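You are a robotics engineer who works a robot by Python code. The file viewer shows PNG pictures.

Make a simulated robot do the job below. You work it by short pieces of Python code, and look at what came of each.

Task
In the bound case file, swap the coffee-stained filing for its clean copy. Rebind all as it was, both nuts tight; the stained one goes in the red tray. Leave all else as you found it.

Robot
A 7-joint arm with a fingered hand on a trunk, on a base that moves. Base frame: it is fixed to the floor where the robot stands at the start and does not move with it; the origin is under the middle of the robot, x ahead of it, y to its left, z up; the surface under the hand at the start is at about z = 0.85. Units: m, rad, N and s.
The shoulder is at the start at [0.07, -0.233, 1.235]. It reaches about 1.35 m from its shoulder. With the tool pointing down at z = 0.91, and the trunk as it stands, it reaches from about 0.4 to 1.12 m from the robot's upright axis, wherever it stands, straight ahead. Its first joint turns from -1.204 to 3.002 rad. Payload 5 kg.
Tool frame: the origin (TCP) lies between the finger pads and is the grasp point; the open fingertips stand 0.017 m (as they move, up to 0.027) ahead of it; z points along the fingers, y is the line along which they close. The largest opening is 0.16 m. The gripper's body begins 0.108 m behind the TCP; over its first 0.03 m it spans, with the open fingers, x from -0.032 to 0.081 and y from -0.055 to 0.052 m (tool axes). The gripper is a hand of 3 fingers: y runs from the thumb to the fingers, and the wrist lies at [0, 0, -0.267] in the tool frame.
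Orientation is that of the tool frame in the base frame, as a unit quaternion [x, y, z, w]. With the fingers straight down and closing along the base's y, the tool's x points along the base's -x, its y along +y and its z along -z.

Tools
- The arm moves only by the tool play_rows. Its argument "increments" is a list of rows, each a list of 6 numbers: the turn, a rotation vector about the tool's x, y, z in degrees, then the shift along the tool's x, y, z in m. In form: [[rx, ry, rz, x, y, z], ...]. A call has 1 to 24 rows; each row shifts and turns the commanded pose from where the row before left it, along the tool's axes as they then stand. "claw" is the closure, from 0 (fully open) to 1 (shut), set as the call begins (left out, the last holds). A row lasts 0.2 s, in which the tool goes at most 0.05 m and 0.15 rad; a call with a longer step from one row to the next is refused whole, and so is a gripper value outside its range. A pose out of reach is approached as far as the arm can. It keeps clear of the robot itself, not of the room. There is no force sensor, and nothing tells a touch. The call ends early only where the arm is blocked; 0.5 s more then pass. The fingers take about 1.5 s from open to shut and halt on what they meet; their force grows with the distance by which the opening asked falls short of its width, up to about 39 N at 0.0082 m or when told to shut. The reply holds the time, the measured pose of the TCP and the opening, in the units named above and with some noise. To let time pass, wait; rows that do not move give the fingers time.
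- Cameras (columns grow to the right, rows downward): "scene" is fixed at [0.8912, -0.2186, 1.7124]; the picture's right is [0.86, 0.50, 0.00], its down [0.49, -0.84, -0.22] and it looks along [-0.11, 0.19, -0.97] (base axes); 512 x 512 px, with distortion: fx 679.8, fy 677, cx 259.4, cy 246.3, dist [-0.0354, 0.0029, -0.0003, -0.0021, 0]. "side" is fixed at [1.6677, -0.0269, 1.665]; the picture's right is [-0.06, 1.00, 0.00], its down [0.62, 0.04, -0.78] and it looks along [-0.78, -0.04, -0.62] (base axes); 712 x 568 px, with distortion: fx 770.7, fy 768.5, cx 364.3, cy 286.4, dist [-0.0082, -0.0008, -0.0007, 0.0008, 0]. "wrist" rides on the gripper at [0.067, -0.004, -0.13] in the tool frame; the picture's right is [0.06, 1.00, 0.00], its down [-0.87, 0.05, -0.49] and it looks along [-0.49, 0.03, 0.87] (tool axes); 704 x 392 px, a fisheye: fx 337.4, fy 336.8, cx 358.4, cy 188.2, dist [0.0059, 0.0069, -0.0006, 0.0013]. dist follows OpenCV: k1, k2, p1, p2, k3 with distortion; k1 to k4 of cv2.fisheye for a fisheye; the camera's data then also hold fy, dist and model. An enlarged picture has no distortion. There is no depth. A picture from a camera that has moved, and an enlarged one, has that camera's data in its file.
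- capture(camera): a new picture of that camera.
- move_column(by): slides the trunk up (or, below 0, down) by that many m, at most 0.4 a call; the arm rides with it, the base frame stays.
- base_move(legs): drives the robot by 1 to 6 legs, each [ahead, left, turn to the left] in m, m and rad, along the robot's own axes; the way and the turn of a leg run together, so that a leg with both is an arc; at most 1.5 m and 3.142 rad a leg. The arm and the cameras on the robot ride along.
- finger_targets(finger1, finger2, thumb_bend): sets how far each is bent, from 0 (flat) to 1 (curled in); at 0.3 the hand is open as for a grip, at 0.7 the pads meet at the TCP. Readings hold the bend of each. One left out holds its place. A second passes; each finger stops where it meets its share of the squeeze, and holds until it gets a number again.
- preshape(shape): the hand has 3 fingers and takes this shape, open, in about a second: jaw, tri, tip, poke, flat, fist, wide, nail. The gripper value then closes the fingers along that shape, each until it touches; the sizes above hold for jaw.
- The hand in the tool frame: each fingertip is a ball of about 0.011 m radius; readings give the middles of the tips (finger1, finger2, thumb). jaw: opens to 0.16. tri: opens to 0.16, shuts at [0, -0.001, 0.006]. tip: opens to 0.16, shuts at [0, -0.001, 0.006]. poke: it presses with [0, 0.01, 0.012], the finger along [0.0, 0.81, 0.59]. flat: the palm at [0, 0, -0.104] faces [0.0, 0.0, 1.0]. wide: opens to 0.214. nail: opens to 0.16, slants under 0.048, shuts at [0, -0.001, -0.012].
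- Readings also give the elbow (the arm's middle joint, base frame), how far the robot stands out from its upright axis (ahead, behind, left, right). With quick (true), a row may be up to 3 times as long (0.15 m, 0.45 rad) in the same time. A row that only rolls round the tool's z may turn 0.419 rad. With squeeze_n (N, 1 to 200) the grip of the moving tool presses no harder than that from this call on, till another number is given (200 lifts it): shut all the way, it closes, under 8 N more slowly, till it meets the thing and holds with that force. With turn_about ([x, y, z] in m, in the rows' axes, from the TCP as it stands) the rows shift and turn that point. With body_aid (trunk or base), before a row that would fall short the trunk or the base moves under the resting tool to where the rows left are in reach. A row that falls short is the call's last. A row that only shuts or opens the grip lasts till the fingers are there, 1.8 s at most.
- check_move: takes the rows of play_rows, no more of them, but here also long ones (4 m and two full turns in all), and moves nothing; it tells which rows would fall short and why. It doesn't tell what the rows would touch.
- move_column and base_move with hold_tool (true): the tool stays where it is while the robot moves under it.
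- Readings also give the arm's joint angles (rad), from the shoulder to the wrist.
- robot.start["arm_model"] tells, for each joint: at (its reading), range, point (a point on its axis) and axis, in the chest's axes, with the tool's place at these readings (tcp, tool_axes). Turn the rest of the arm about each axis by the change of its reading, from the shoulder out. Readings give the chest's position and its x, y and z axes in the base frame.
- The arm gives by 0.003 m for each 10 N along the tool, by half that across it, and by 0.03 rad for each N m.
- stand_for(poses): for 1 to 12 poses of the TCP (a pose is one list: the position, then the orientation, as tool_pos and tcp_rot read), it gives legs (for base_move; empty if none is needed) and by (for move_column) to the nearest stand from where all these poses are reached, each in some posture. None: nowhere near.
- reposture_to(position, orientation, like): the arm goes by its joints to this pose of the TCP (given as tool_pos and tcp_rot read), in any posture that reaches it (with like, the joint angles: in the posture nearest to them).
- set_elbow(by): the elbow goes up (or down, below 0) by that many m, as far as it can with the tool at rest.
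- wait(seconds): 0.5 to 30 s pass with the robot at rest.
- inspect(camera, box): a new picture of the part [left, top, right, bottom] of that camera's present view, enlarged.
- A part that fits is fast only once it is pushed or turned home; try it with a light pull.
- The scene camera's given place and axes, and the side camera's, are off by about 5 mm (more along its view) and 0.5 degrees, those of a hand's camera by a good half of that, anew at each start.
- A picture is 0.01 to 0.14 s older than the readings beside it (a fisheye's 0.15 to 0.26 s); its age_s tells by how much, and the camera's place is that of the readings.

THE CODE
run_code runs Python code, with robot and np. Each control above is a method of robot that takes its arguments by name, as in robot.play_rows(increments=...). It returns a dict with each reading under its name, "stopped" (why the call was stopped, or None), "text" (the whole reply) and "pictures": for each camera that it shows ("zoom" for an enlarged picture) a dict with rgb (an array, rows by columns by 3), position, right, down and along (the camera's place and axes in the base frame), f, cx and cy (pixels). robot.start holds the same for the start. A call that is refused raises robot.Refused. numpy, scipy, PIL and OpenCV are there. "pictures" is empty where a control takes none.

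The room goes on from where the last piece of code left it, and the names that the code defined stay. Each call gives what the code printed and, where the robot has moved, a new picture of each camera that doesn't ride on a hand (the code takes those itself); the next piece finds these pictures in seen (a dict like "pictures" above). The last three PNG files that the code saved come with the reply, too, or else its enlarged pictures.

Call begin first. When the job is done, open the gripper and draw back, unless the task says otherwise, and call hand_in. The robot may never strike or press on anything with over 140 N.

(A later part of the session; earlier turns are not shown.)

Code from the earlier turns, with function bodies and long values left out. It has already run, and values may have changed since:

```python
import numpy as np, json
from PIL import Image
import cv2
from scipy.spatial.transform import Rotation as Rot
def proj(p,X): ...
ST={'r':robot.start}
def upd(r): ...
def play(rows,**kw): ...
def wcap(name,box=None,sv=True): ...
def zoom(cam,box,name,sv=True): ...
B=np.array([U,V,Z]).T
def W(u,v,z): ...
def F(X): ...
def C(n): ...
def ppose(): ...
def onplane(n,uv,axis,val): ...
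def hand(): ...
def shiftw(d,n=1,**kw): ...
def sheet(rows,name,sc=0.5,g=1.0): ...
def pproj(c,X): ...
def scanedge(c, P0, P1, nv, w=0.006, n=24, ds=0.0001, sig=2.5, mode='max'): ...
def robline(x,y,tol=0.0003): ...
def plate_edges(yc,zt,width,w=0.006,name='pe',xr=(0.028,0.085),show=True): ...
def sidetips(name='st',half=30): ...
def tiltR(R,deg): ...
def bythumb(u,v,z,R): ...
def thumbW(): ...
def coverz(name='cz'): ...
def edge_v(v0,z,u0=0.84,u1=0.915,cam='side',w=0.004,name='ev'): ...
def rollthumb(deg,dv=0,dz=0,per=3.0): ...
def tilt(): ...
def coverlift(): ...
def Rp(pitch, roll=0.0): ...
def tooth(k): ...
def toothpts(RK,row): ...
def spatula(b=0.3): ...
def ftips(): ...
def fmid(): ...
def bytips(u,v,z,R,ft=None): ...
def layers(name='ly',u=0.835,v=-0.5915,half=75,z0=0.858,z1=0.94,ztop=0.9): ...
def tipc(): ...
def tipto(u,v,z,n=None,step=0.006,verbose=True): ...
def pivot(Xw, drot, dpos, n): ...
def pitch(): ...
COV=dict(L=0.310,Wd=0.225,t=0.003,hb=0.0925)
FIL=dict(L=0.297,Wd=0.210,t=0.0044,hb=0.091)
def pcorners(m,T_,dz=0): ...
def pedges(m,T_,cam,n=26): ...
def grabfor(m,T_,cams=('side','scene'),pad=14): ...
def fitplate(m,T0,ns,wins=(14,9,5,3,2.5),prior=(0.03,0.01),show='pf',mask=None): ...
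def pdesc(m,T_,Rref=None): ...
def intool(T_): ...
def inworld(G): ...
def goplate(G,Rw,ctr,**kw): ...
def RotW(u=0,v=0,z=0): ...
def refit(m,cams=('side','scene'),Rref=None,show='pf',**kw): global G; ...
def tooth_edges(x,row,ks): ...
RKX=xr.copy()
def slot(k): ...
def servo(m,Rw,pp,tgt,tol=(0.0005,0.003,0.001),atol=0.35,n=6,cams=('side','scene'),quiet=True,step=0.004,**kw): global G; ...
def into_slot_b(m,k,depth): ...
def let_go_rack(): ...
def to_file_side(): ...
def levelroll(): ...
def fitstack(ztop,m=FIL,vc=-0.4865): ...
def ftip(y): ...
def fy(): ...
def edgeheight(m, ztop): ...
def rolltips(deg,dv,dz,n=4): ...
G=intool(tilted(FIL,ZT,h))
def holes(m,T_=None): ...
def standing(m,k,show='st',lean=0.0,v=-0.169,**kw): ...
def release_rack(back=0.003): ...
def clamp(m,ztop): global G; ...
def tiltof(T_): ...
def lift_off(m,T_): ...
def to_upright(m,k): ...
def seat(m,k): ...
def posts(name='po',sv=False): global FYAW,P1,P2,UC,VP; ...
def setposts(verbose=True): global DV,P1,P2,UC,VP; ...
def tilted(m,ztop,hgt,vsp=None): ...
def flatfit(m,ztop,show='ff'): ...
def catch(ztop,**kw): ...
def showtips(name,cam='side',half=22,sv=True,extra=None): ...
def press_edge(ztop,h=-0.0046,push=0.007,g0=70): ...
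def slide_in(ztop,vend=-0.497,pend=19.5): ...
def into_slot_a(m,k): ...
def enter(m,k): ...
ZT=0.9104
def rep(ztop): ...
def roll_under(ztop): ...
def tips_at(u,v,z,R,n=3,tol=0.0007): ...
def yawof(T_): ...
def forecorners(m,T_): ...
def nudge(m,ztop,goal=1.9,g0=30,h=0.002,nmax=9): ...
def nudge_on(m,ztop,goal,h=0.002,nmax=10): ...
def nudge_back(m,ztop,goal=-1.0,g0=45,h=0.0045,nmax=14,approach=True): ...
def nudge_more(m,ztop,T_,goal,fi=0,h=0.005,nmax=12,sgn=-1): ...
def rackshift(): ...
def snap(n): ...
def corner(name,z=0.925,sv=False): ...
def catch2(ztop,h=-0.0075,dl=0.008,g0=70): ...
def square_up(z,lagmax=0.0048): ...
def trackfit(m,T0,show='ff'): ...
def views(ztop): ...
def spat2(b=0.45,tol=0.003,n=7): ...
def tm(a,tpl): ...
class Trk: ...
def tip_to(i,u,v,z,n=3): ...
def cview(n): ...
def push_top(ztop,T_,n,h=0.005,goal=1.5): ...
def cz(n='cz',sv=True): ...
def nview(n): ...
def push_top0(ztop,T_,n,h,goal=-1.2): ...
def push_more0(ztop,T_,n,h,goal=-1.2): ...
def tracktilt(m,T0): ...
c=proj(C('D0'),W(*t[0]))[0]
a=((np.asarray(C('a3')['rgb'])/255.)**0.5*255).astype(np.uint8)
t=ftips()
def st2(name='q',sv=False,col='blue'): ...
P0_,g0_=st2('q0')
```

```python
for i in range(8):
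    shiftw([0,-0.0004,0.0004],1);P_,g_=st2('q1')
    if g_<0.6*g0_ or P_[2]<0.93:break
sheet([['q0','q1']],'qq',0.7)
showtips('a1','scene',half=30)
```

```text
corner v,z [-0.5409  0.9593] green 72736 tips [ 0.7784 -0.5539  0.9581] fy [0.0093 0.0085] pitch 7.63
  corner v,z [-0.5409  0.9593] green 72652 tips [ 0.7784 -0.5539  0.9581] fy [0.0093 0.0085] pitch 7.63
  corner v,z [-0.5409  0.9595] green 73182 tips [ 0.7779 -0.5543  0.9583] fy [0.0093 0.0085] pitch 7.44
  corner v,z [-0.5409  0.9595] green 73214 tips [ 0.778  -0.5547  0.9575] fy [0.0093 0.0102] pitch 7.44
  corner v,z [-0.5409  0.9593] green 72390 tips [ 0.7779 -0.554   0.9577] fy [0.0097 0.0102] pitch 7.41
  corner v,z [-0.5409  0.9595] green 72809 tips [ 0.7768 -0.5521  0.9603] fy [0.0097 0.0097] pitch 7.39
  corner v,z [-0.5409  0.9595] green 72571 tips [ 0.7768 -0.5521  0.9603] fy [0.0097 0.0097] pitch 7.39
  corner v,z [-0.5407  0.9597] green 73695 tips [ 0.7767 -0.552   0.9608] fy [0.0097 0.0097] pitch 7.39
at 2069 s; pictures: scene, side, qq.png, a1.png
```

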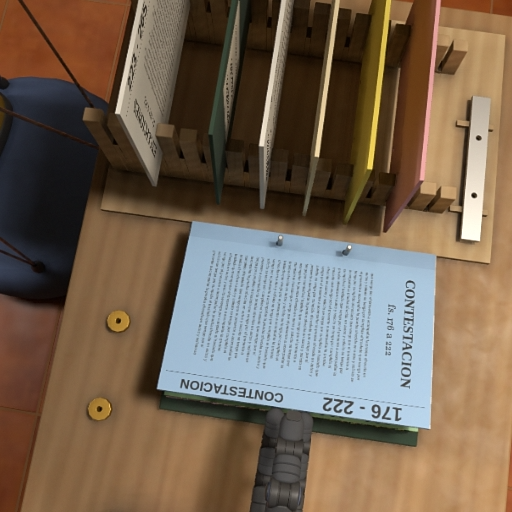

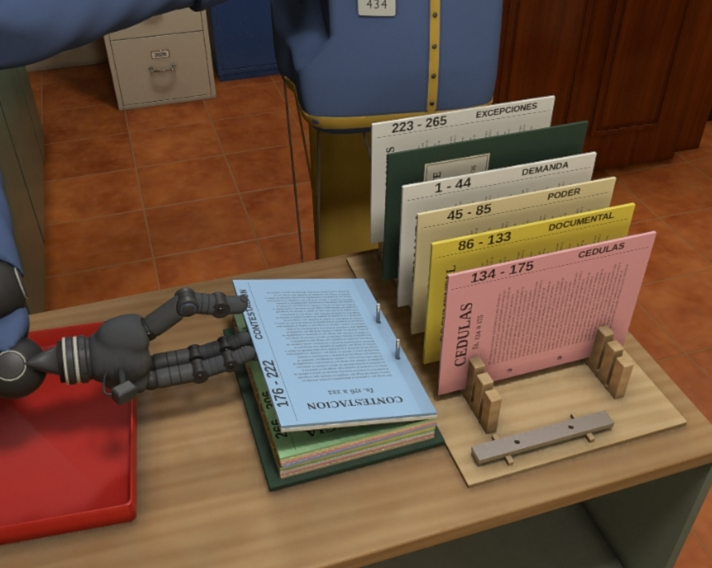

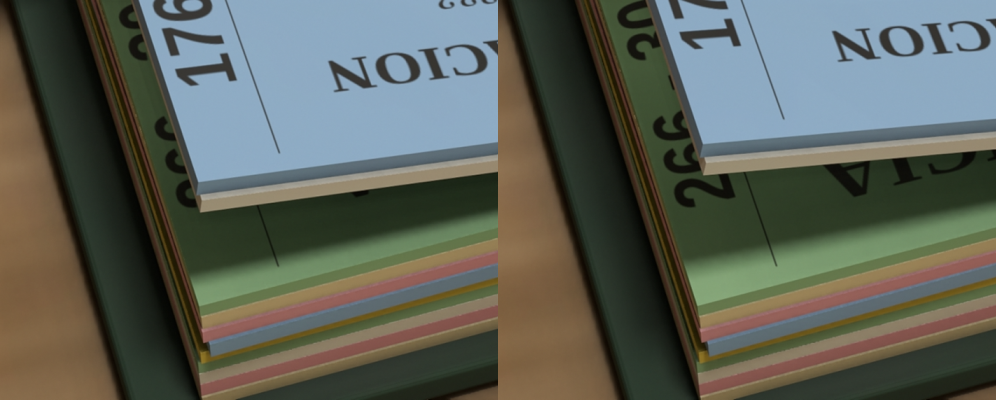

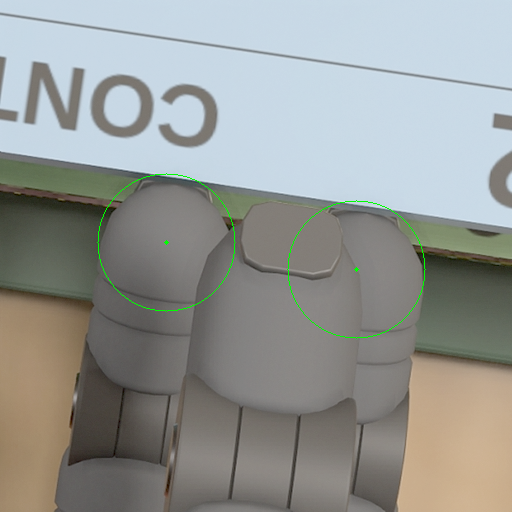

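```python
for i in range(8):
    upd(robot.move_column(by=0.0015));P_,g_=st2('q1')
    if g_<0.6*g0_ or P_[2]<0.93:break
sheet([['q0','q1']],'qq',0.7)
showtips('a1','scene',half=30)
```

```text
corner v,z [-0.5403  0.9613] green 77425 tips [ 0.7778 -0.5531  0.9616] fy [0.0117 0.0114] pitch 7.5
  corner v,z [-0.54    0.9625] green 79930 tips [ 0.7777 -0.5529  0.9626] fy [0.0117 0.0114] pitch 7.42
  corner v,z [-0.5399  0.9639] green 82658 tips [ 0.7773 -0.5526  0.9624] fy [0.0117 0.0114] pitch 7.4
  corner v,z [-0.5397  0.9651] green 85195 tips [ 0.7789 -0.5503  0.9639] fy [0.0117 0.0119] pitch 7.45
  corner v,z [-0.539   0.9674] green 6487 tips [ 0.7771 -0.5502  0.9671] fy [0.0117 0.0119] pitch 7.25
at 2072 s; pictures: scene, side, qq.png, a1.png
```

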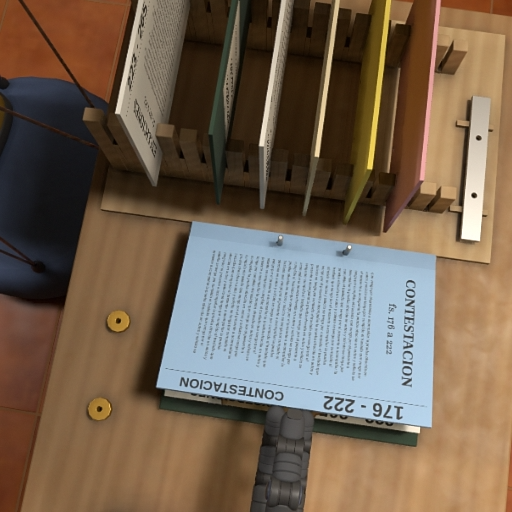

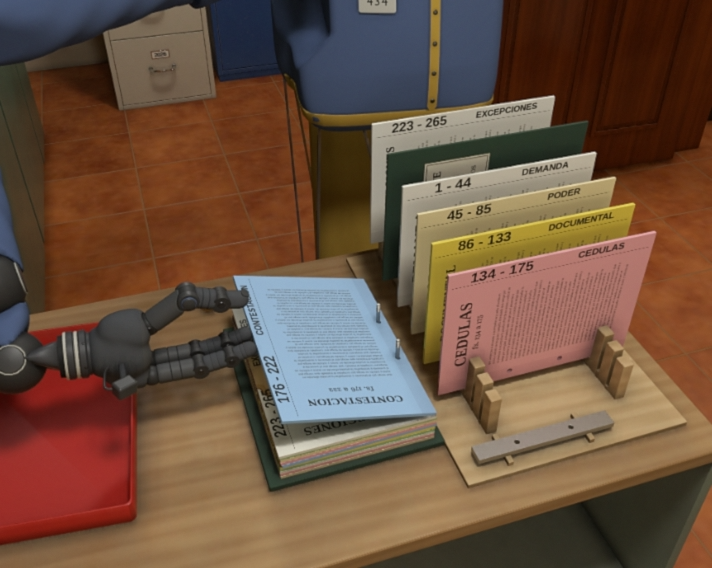

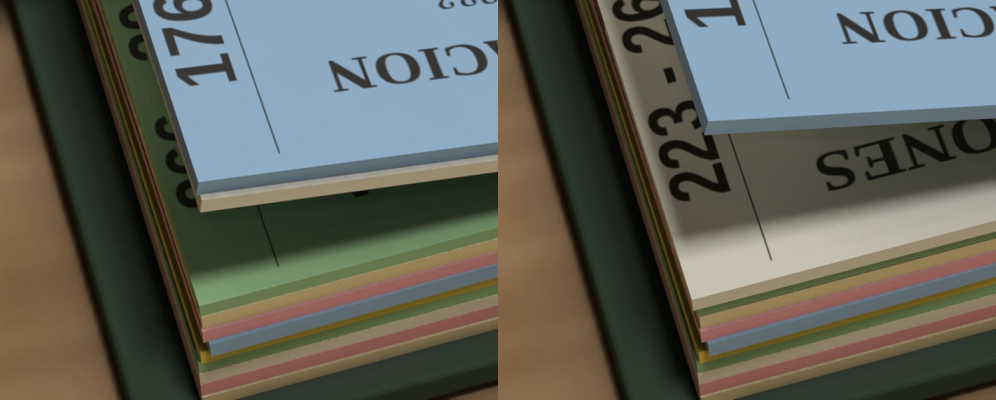

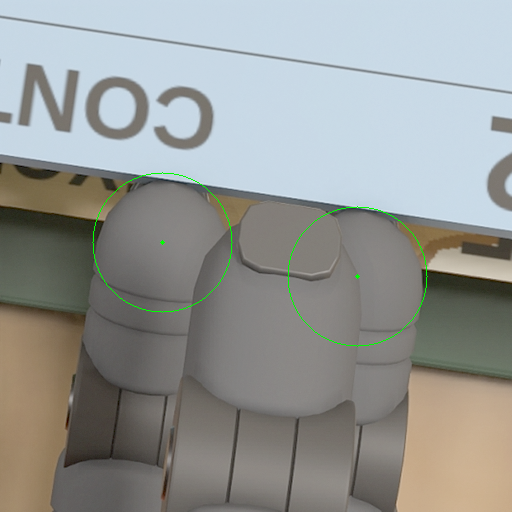

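```python
shiftw([0,0.002,-0.002],2);P_,g_=st2('q1')
def okb(P_,zmin=0.94):
    if P_[2]<zmin: raise RuntimeError('dropped')
okb(P_)
pivot(ftips()[0],(0,0,3),(0,0.0004,0),2);P_,g_=st2('q1');okb(P_)
for i in range(3):
    pivot(ftips()[0],(0,-5,0),(0,0.0002,0),3);P_,g_=st2('q1');print(np.round(ftips()[:2],4).tolist());okb(P_)
showtips('a1','scene',half=30);showtips('a2','wrist');showtips('a3','side',half=30)
```

```text
  corner v,z [-0.5393  0.9662] green 6696 tips [ 0.7784 -0.552   0.9633] fy [0.0117 0.0107] pitch 7.35
  corner v,z [-0.5388  0.9676] green 7060 tips [ 0.7787 -0.552   0.9663] fy [0.0099 0.0107] pitch 7.48
  corner v,z [-0.5382  0.9688] green 6703 tips [ 0.779  -0.5521  0.9657] fy [0.0093 0.0107] pitch 7.61
[[0.7937, -0.5514, 0.9677], [0.7643, -0.5529, 0.9638]]
  corner v,z [-0.5379  0.9707] green 6565 tips [ 0.7782 -0.551   0.9664] fy [0.0093 0.0107] pitch 7.43
[[0.7927, -0.5503, 0.9696], [0.7637, -0.5518, 0.9632]]
  corner v,z [-0.5381  0.9703] green 6604 tips [ 0.7777 -0.5509  0.9635] fy [0.0093 0.0107] pitch 7.82
[[0.7919, -0.5501, 0.9679], [0.7635, -0.5517, 0.9591]]
at 2079 s; pictures: scene, side, a1.png, a2.png, a3.png
```

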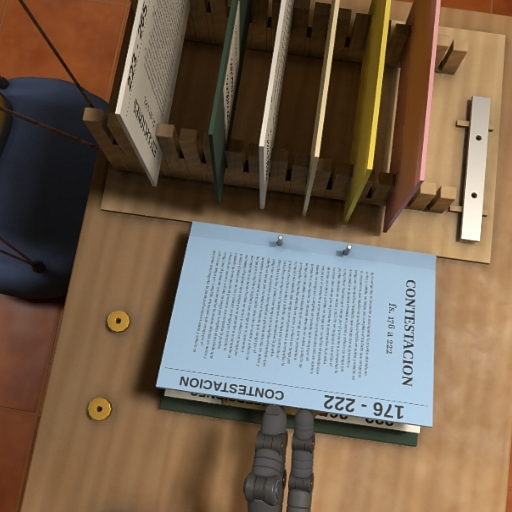

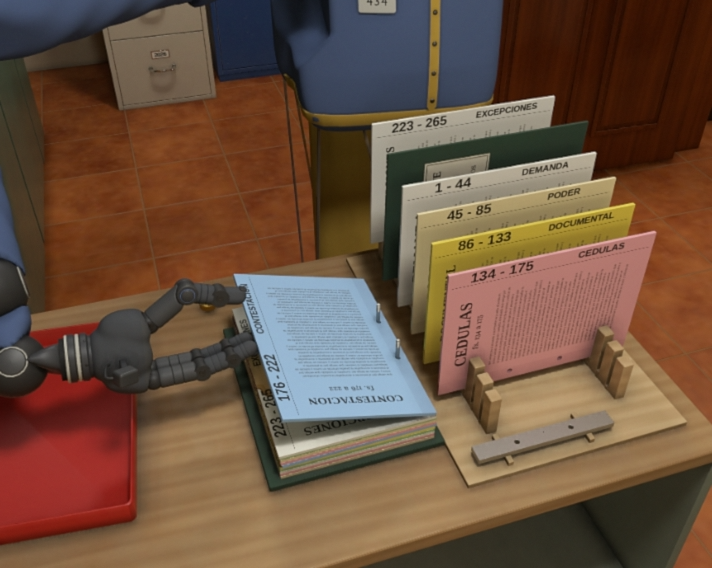

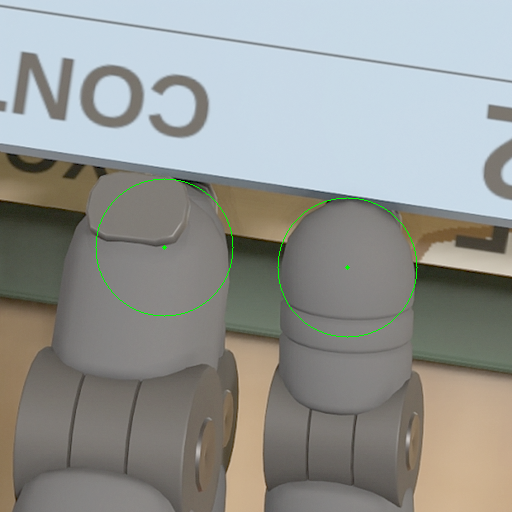

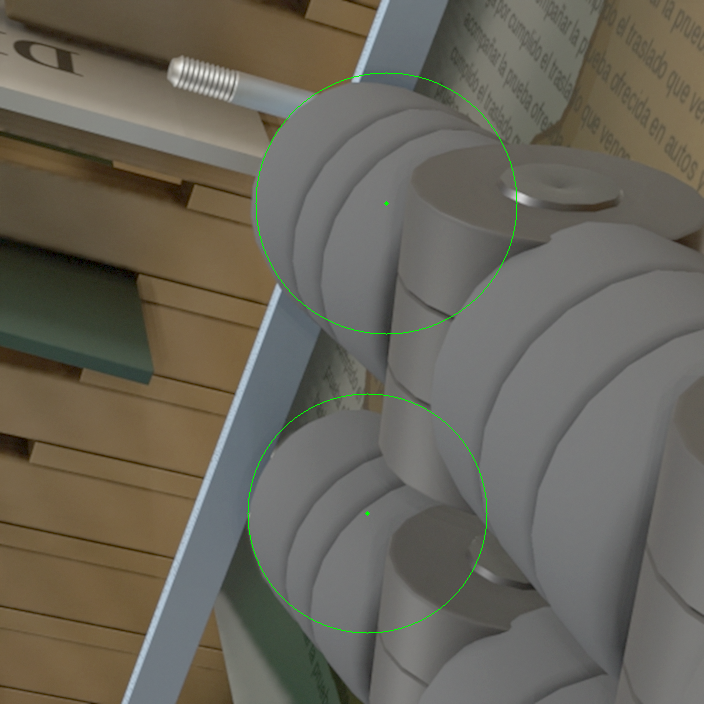

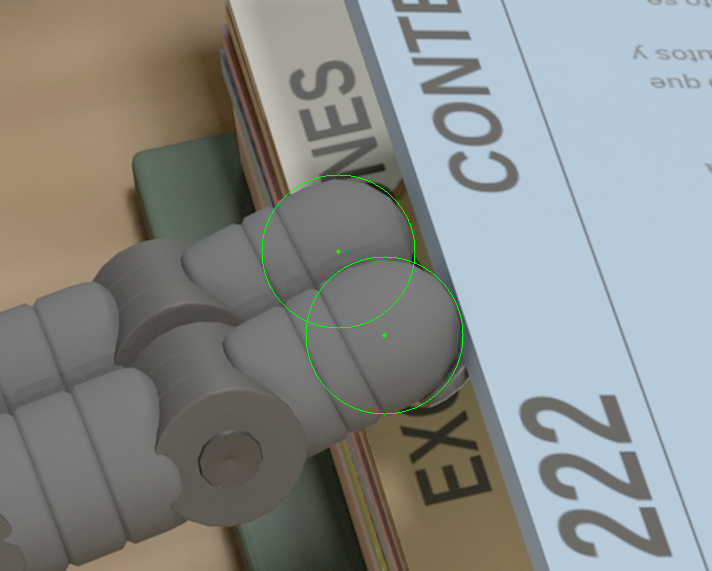

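```python
for i in range(2):
    pivot(ftips()[0],(0,-5,0),(0,0.0002,-0.001),3);P_,g_=st2('q1');print(np.round(ftips()[:2],4).tolist());okb(P_)
for i in range(5):
    pivot(ftips()[0],(0,0,-6),(-0.0011,0.0002,-0.0005),4);P_,g_=st2('q1');print(np.round(ftips()[:2],4).tolist(),ST['r'].get('stopped'));okb(P_)
showtips('a1','scene',half=30);showtips('a2','wrist');showtips('a3','side',half=30)
```

```text
corner v,z [-0.5382  0.9698] green 6704 tips [ 0.7796 -0.5522  0.9598] fy [0.0093 0.0107] pitch 7.55
[[0.7934, -0.5515, 0.9655], [0.7659, -0.5528, 0.9542]]
  corner v,z [-0.538   0.9693] green 6904 tips [ 0.7804 -0.5513  0.9587] fy [0.0075 0.0107] pitch 7.53
[[0.793, -0.5505, 0.9662], [0.7678, -0.5521, 0.9512]]
  corner v,z [-0.5382  0.9691] green 6715 tips [ 0.7787 -0.5499  0.9582] fy [0.0092 0.0107] pitch 7.71
[[0.7915, -0.5502, 0.9649], [0.7659, -0.5496, 0.9515]] None
  corner v,z [-0.5386  0.968 ] green 6809 tips [ 0.7791 -0.5493  0.9573] fy [0.0092 0.0107] pitch 7.62
[[0.7918, -0.551, 0.964], [0.7663, -0.5476, 0.9506]] None
  corner v,z [-0.5386  0.9682] green 6789 tips [ 0.7773 -0.5467  0.9588] fy [0.0106 0.0107] pitch 7.64
[[0.7904, -0.5502, 0.9651], [0.7643, -0.5432, 0.9525]] None
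  corner v,z [-0.5389  0.9668] green 6794 tips [ 0.7763 -0.547   0.956 ] fy [0.0106 0.0107] pitch 7.73
[[0.7889, -0.5517, 0.9623], [0.7636, -0.5422, 0.9497]] None
  corner v,z [-0.5391  0.9657] green 7138 tips [ 0.7764 -0.5444  0.9563] fy [0.0108 0.0107] pitch 7.7
[[0.7887, -0.5504, 0.9625], [0.7641, -0.5384, 0.9501]] None
at 2090 s; pictures: scene, side, a1.png, a2.png, a3.png
```

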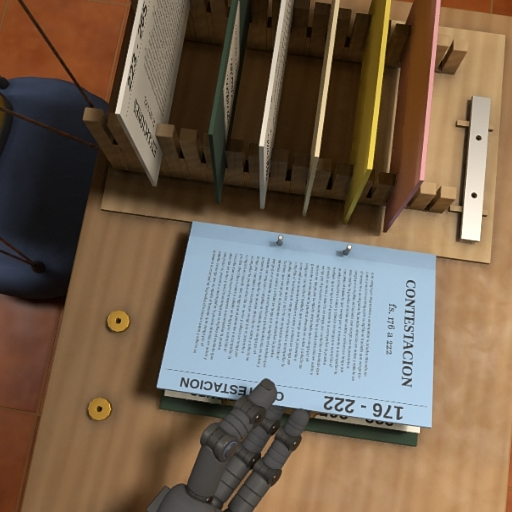

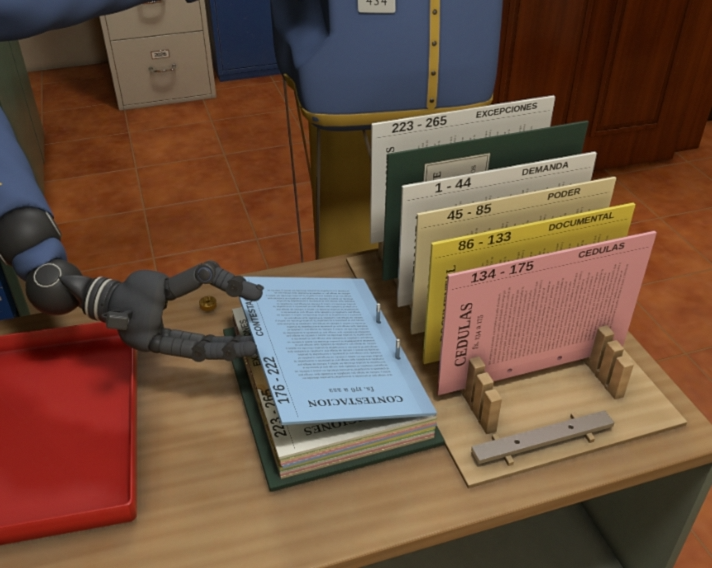

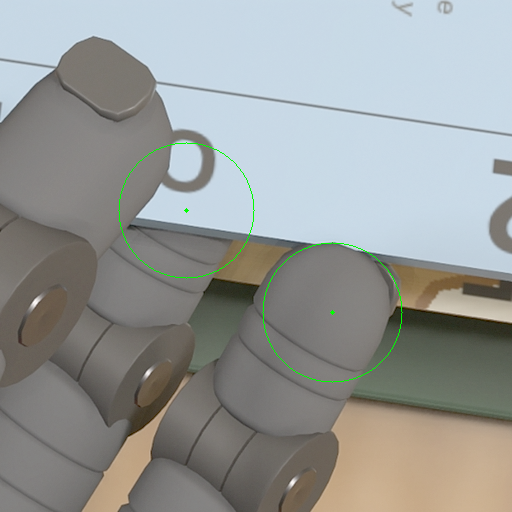

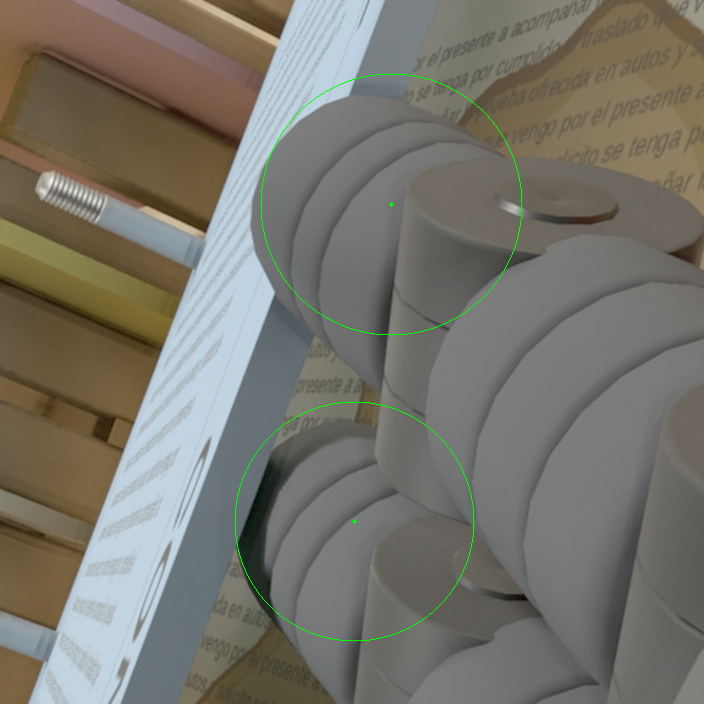

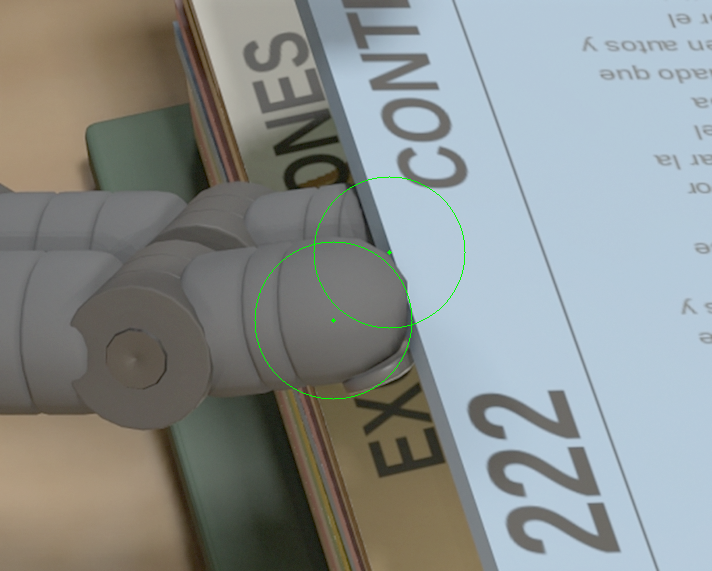

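```python
pivot(ftips()[0],(0,0,-7),(-0.0012,0.0,0.0005),4);P_,g_=st2('q1');print(np.round(ftips()[:2],4).tolist(),ST['r'].get('stopped'));okb(P_)
pivot(ftips()[1],(0,0,-3),(0,0.0005,0.0005),3);P_,g_=st2('q1');print(np.round(ftips()[:2],4).tolist());okb(P_)
zt=F(ppose()[1][:,2])-F(np.zeros(3));zt=zt/np.linalg.norm(zt);print(zt)
for i in range(2):
    pivot(ftips()[1],tuple(14*zt),(0,0.0005,0),5);P_,g_=st2('q1');print(np.round(ftips()[:2],4).tolist());okb(P_)
for i in range(3):
    pivot(ftips()[1],(0,0,12),(0,0.002,-0.001),6);P_,g_=st2('q1');print(np.round(ftips()[:2],4).tolist());okb(P_)
showtips('a1','scene',half=30);showtips('a2','wrist')
print(np.round(B.T@ppose()[1],3))
```

```text
corner v,z [-0.5391  0.9662] green 6690 tips [ 0.7758 -0.5418  0.9573] fy [0.0114 0.0117] pitch 7.63
[[0.7872, -0.5493, 0.9637], [0.7643, -0.5344, 0.9508]] None
  corner v,z [-0.5389  0.9668] green 6764 tips [ 0.7763 -0.542   0.9555] fy [0.0114 0.0117] pitch 7.56
[[0.7873, -0.55, 0.962], [0.7653, -0.5339, 0.949]]
[ 0.6501  0.7483 -0.1316]
  corner v,z [-0.5395  0.9651] green 6777 tips [ 0.7766 -0.5405  0.9492] fy [0.0128 0.0135] pitch 7.75
[[0.788, -0.5499, 0.9525], [0.7652, -0.531, 0.946]]
  corner v,z [-0.5384  0.9632] green 7147 tips [ 0.7762 -0.5396  0.9455] fy [0.0128 0.0135] pitch 7.42
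[[0.7876, -0.5496, 0.945], [0.7648, -0.5296, 0.946]]
  corner v,z [-0.5395  0.9628] green 7034 tips [ 0.7783 -0.5361  0.9445] fy [0.0128 0.0135] pitch 7.74
[[0.7916, -0.5435, 0.944], [0.7651, -0.5287, 0.945]]
  corner v,z [-0.5396  0.9641] green 6782 tips [ 0.7782 -0.5314  0.9443] fy [0.0128 0.0135] pitch 7.56
[[0.7927, -0.5358, 0.9439], [0.7637, -0.527, 0.9448]]
  corner v,z [-0.5396  0.9633] green 6899 tips [ 0.7811 -0.5261  0.9436] fy [0.0128 0.0135] pitch 7.6
[[0.7962, -0.5275, 0.9432], [0.766, -0.5247, 0.944]]
[[ 0.995 -0.061  0.078]
 [-0.086 -0.128  0.988]
 [-0.051 -0.99  -0.132]]
at 2103 s; pictures: scene, side, a1.png, a2.png
```

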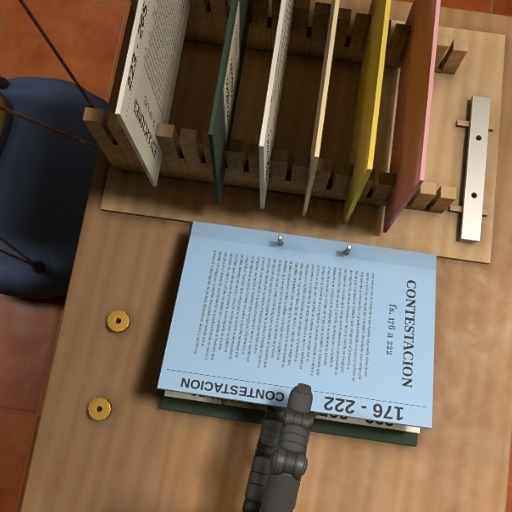

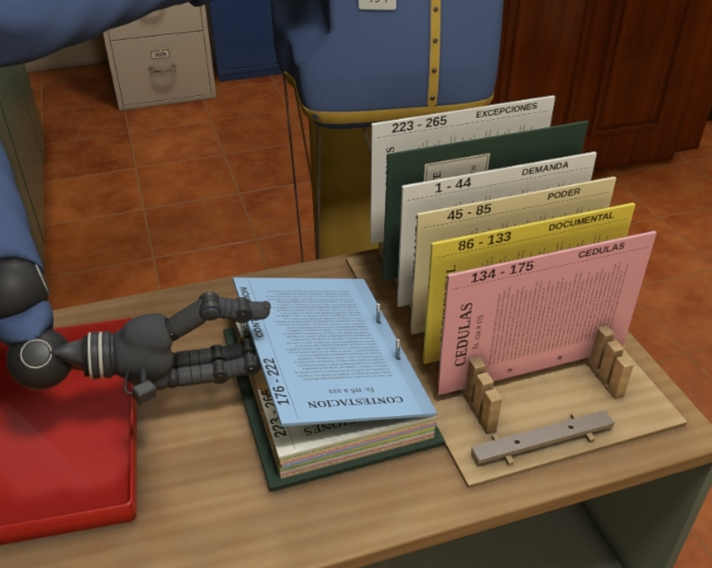

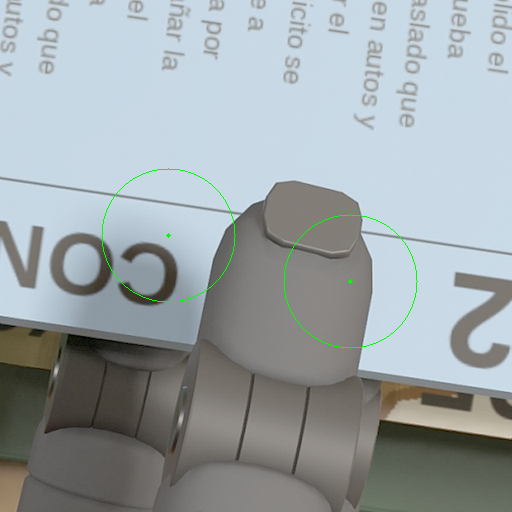

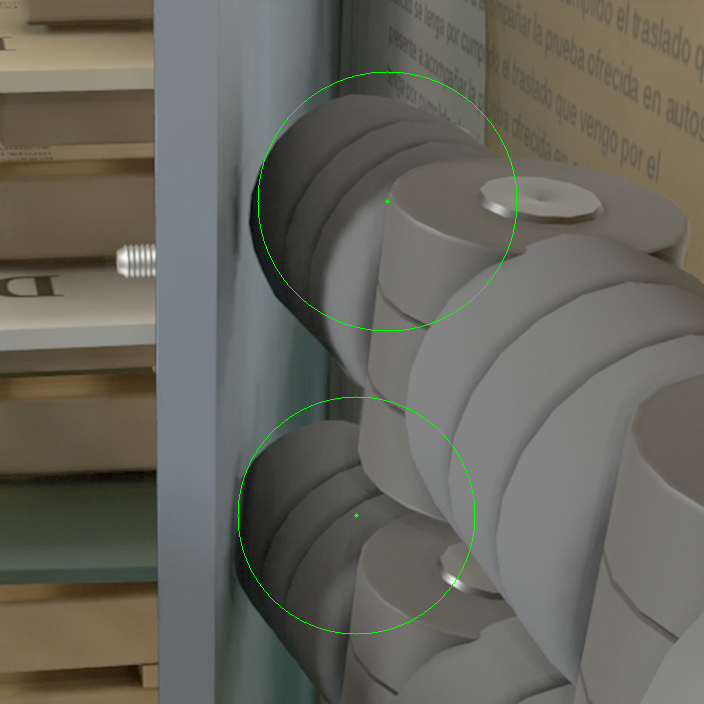

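```python
def pivot_to(Xw,Rt,dpos,n):
    p,R=ppose();rv=Rot.from_matrix(Rt@R.T).as_rotvec();return pivot(Xw,tuple(np.degrees(B.T@rv)),dpos,n)
zn=ZT-0.00445
c=tipc();pivot_to(c,Rp(12),(UC-c[0],0.012,-0.008),6);P_,g_=st2('q1');rep(ZT)
c=tipc();pivot_to(c,Rp(16),(UC-c[0],0.022,zn+0.021-c[2]),7);P_,g_=st2('q1');rep(ZT)
c=tipc();pivot_to(c,Rp(19.5),(UC-c[0],-0.497+DV-c[1],zn+0.0165-c[2]),9);P_,g_=st2('q1');rep(ZT)
print(RKX)
```

```text
corner v,z [-0.5421  0.9577] green 6924 tips [ 0.7774 -0.5141  0.9351] fy [0.0128 0.0135] pitch 11.94
  pitch 11.94 fy [0.0128 0.0135] tip [ 0.7774 -0.5141  0.9351] edge raised 40.2, its underside above tip centre 11.1
  corner v,z [-0.5418  0.952 ] green 7145 tips [ 0.7785 -0.4933  0.9277] fy [0.0128 0.0135] pitch 16.16
  pitch 16.16 fy [0.0128 0.0135] tip [ 0.7785 -0.4933  0.9277] edge raised 34.2, its underside above tip centre 12.5
  corner v,z [-0.542   0.9508] green 7151 tips [ 0.7769 -0.4527  0.9213] fy [0.0132 0.0135] pitch 19.17
  pitch 19.17 fy [0.0132 0.0135] tip [ 0.7769 -0.4527  0.9213] edge raised 33.4, its underside above tip centre 18.1
[ 0.5934  0.0259  1.0011  0.0061  0.02   -0.2688 -0.0696  0.0157  0.0008]
at 2110 s; pictures: scene, side, 6694_zoom.png, 6702_zoom.png, 6705_zoom.png
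```

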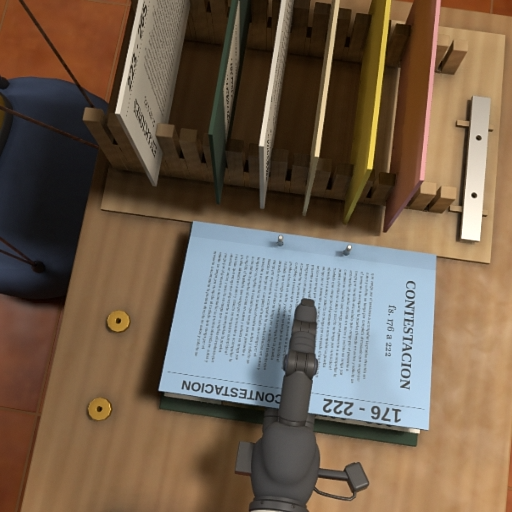

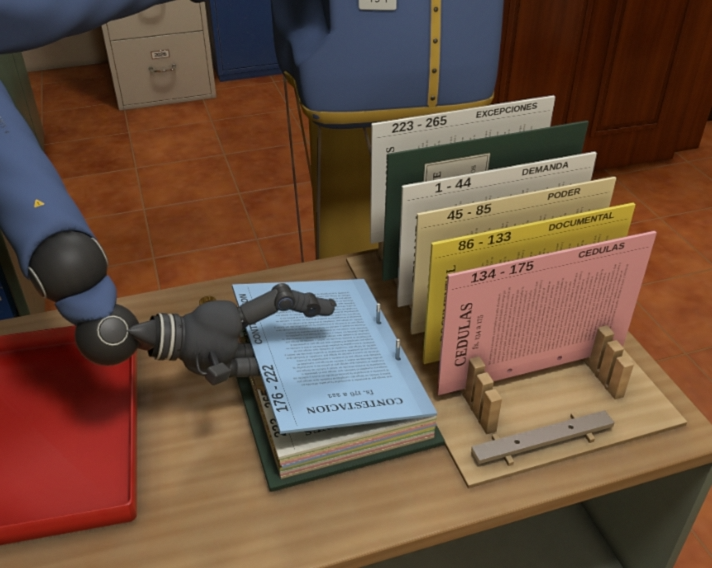

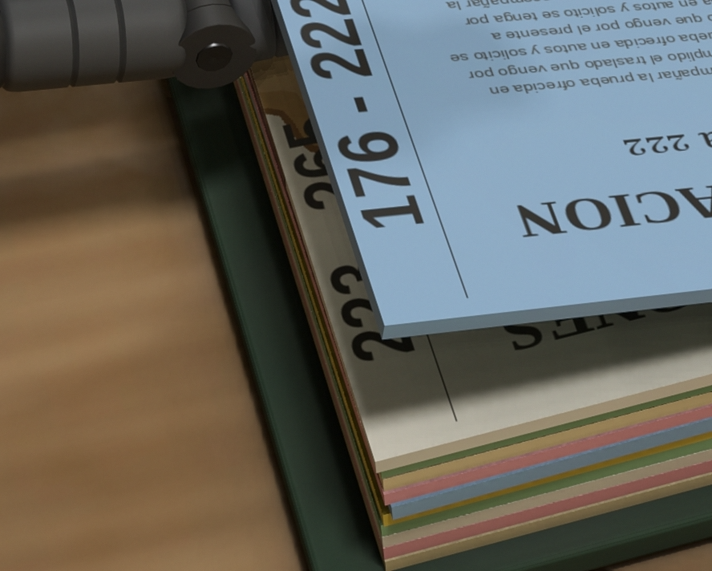

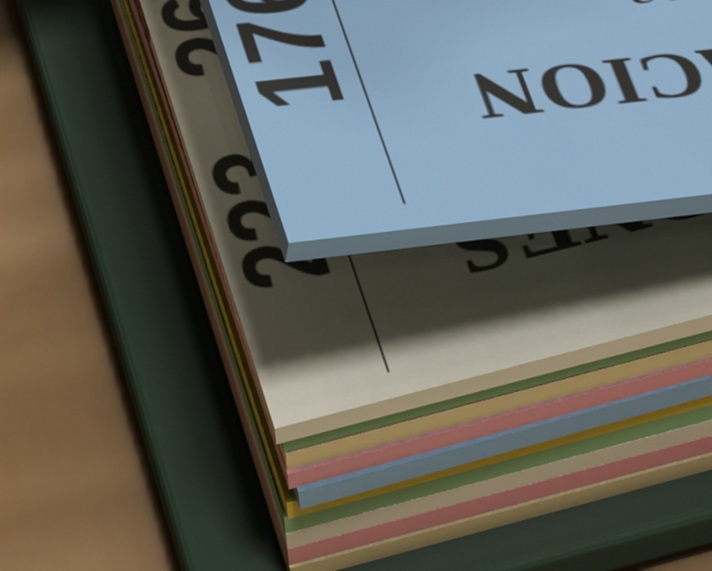

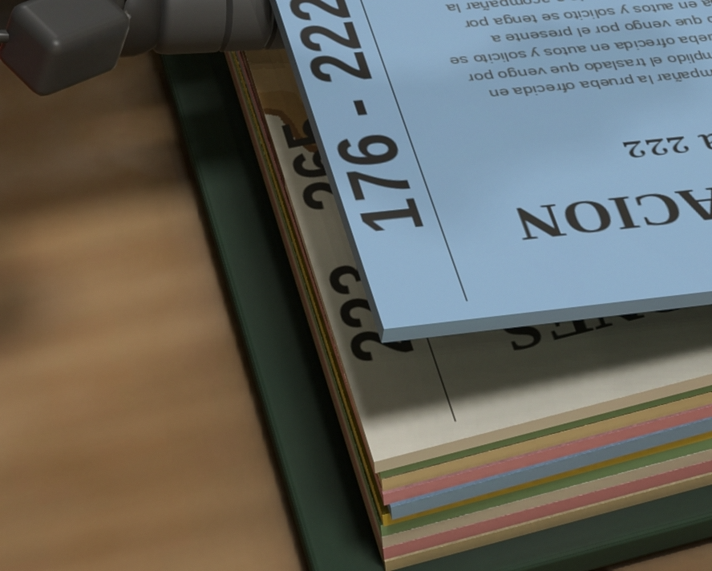

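```python
def clamp2(m,ztop,col='blue'):
    global G
    play([[0]*6],squeeze_n=28)
    upd(robot.finger_targets(thumb_bend=1.0));upd(robot.wait(seconds=1.0));hand()
    P_,_=st2('q1',col=col);h=P_[2]-ztop;G=intool(tilted(m,ztop,h));T_=refit(m);print(pitch(),np.round(G[0],3)[1],G[1]);return T_
T_=clamp2(FIL,ZT)
```

```text
fingers gap 0.0248 bend [0.6, 0.61, 0.78] tips [[0.0151, 0.0199, 0.0189], [-0.0156, 0.0195, 0.0178], [0.0002, 0.0024, -0.0132]]
  corner v,z [-0.5431  0.9453] green 6890 tips [ 0.7787 -0.4535  0.9182] fy [0.0199 0.0195] pitch 17.3
inl 249/276 rms 0.31 ctr [ 0.779  -0.4412  0.9283] rot(u,v,z) [-9.92 -0.07  0.41] holes [ 0.7783 -0.3515  0.9126]
17.3 [-0.004 -0.128 -0.992] [0.     0.0064 0.0271]
at 2112 s; pictures: scene, side, pf.png
```

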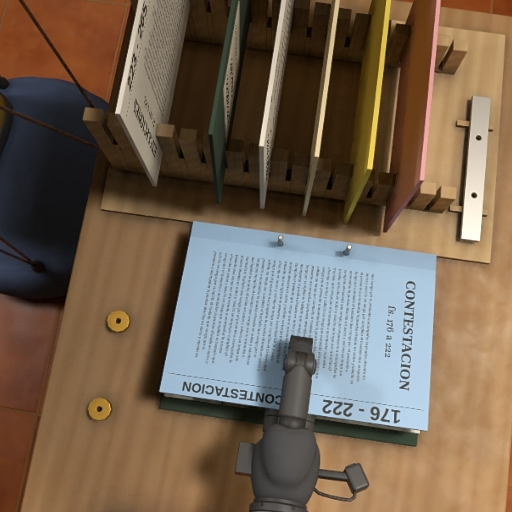

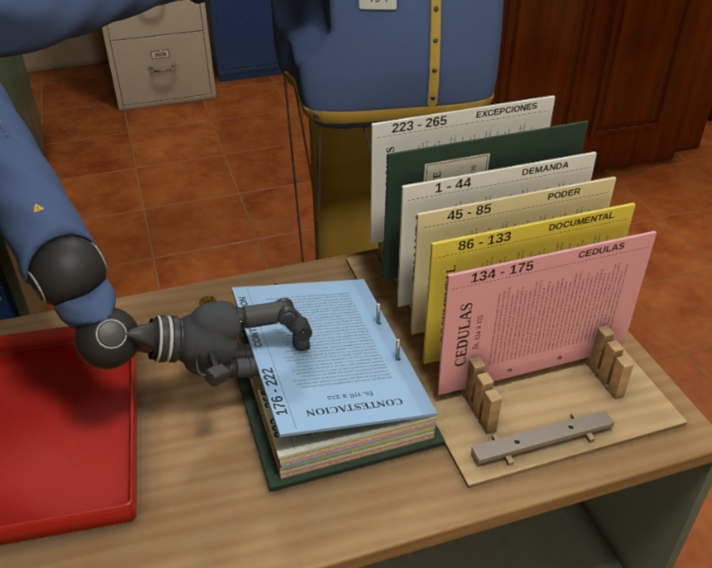

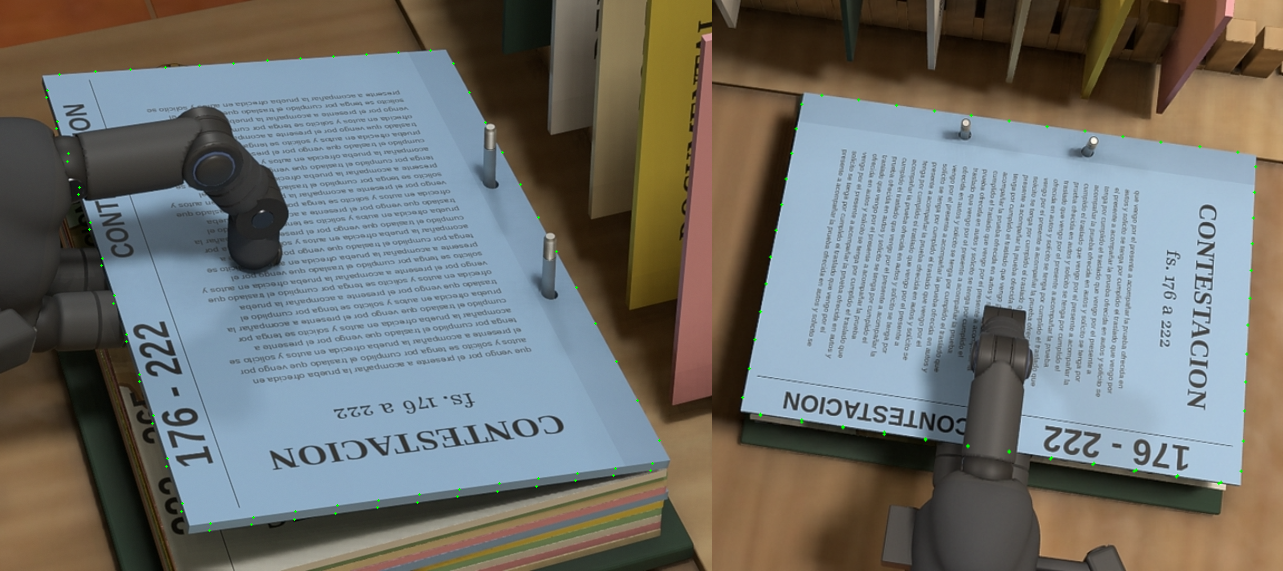

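```python
T_=lift_off(FIL,T_)
Gb=G
TS={}
for k in [1,6,8,10,12]:
    TS[k]=standing(FIL,k,v=-0.164,show='st%d'%k if k==12 else None)
TS[4]=standing(COV,4,v=-0.164,show=None)
```

```text
inl 253/275 rms 0.32 ctr [ 0.7788 -0.4412  0.9281] rot(u,v,z) [-9.81 -0.06  0.4 ] holes [ 0.7782 -0.3515  0.9126]
     16.01 [0.0218 0.0193] -0.108 [0.0014 0.0087 0.0279]
inl 252/279 rms 0.31 ctr [ 0.779  -0.4415  0.9284] rot(u,v,z) [-9.94 -0.06  0.42] holes [ 0.7783 -0.3519  0.9127]
     14.14 [0.0255 0.0223] -0.073 [0.0015 0.0121 0.0288]
inl 256/281 rms 0.30 ctr [ 0.7792 -0.4422  0.9284] rot(u,v,z) [-9.58 -0.29  0.34] holes [ 0.7787 -0.3525  0.9132]
     12.33 [0.0272 0.0244] -0.048 [0.0007 0.0151 0.0284]
inl 250/275 rms 0.32 ctr [ 0.7797 -0.4425  0.9321] rot(u,v,z) [-8.61 -0.27  0.41] holes [ 0.7791 -0.3525  0.9185]
     10.48 [0.0278 0.0272] -0.033 [0.0013 0.0161 0.0279]
inl 259/274 rms 0.34 ctr [ 0.7797 -0.4429  0.9379] rot(u,v,z) [-7.33 -0.32  0.43] holes [ 0.7791 -0.3527  0.9263]
     9.03 [0.0278 0.0272] -0.03 [0.0006 0.0173 0.0278]
inl 253/274 rms 0.33 ctr [ 0.7794 -0.4428  0.9455] rot(u,v,z) [-7.84 -0.39  0.36] holes [ 0.7789 -0.3526  0.933 ]
     9.09 [0.0288 0.027 ] -0.022 [0.0002 0.0179 0.0291]
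inl 246/273 rms 0.33 ctr [ 0.7798 -0.4426  0.9529] rot(u,v,z) [-7.97 -0.45  0.48] holes [ 0.7791 -0.3525  0.9403]
     9.14 [0.0288 0.0272] -0.02 [0.0009 0.0172 0.0288]
inl 258/273 rms 0.29 ctr [ 0.7795 -0.4431  0.9599] rot(u,v,z) [-7.15 -0.29  0.37] holes [ 0.7789 -0.3528  0.9486]
     8.13 [0.0288 0.0272] -0.017 [0.0004 0.0187 0.0283]
inl 261/273 rms 0.30 ctr [ 0.7792 -0.4435  0.9689] rot(u,v,z) [-6.96 -0.3   0.26] holes [ 0.7788 -0.3532  0.9579]
     8.25 [0.0288 0.0272] -0.022 [0.0014 0.0173 0.0276]
inl 259/273 rms 0.32 ctr [ 0.7798 -0.4432  0.9776] rot(u,v,z) [-6.95 -0.31  0.26] holes [ 0.7794 -0.3529  0.9666]
     8.27 [0.0288 0.0272] -0.023 [-0.0005  0.017   0.0279]
inl 256/273 rms 0.35 ctr [ 0.7788 -0.4433  0.9976] rot(u,v,z) [-6.95 -0.31  0.25] holes [ 0.7785 -0.353   0.9866]
fingers gap 0.0311 bend [0.56, 0.57, 0.77] tips [[0.0139, 0.0288, 0.0199], [-0.0154, 0.0263, 0.0195], [0.0005, 0.0083, -0.0182]]
[[ 1.    -0.005 -0.006]
 [-0.007 -0.025 -1.   ]
 [ 0.005  1.    -0.025]] [-0.0008  0.0175  0.0286]
1 inl 197/206 rms 0.36 ctr [ 0.5831 -0.1634  1.0463] rot(u,v,z) [-0.24 -0.06  0.88] holes [ 0.5832 -0.1637  0.9553] top [ 0.583  -0.1629  1.1512] bottom [ 0.5832 -0.1638  0.9413] slot u 0.5808
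6 inl 212/221 rms 0.31 ctr [ 0.7118 -0.1632  1.0166] rot(u,v,z) [-0.12 -0.    0.56] holes [ 0.7118 -0.1634  0.9256] top [ 0.7118 -0.163   1.1216] bottom [ 0.7118 -0.1634  0.9116] slot u 0.7103
8 inl 215/236 rms 0.35 ctr [ 0.7639 -0.1611  1.0046] rot(u,v,z) [-0.07 -0.04  0.43] holes [ 0.764  -0.1613  0.9136] top [ 0.7638 -0.161   1.1096] bottom [ 0.764  -0.1613  0.8996] slot u 0.7621
10 inl 220/247 rms 0.48 ctr [ 0.8154 -0.1615  0.9926] rot(u,v,z) [-0.11  0.    0.52] holes [ 0.8154 -0.1617  0.9016] top [ 0.8154 -0.1613  1.0976] bottom [ 0.8154 -0.1617  0.8876] slot u 0.8138
12 inl 246/267 rms 0.39 ctr [ 0.8677 -0.161   0.9806] rot(u,v,z) [-0.14 -0.01  0.58] holes [ 0.8677 -0.1612  0.8896] top [ 0.8676 -0.1607  1.0856] bottom [ 0.8677 -0.1612  0.8756] slot u 0.8656
4 inl 127/183 rms 0.43 ctr [ 0.6612 -0.1624  1.0356] rot(u,v,z) [-0.08  1.07  0.53] holes [ 0.6595 -0.1625  0.9432] top [ 0.6633 -0.1622  1.1481] bottom [ 0.6591 -0.1625  0.9232] slot u 0.6585
at 2134 s; pictures: scene, side, pf.png, st12.png
```

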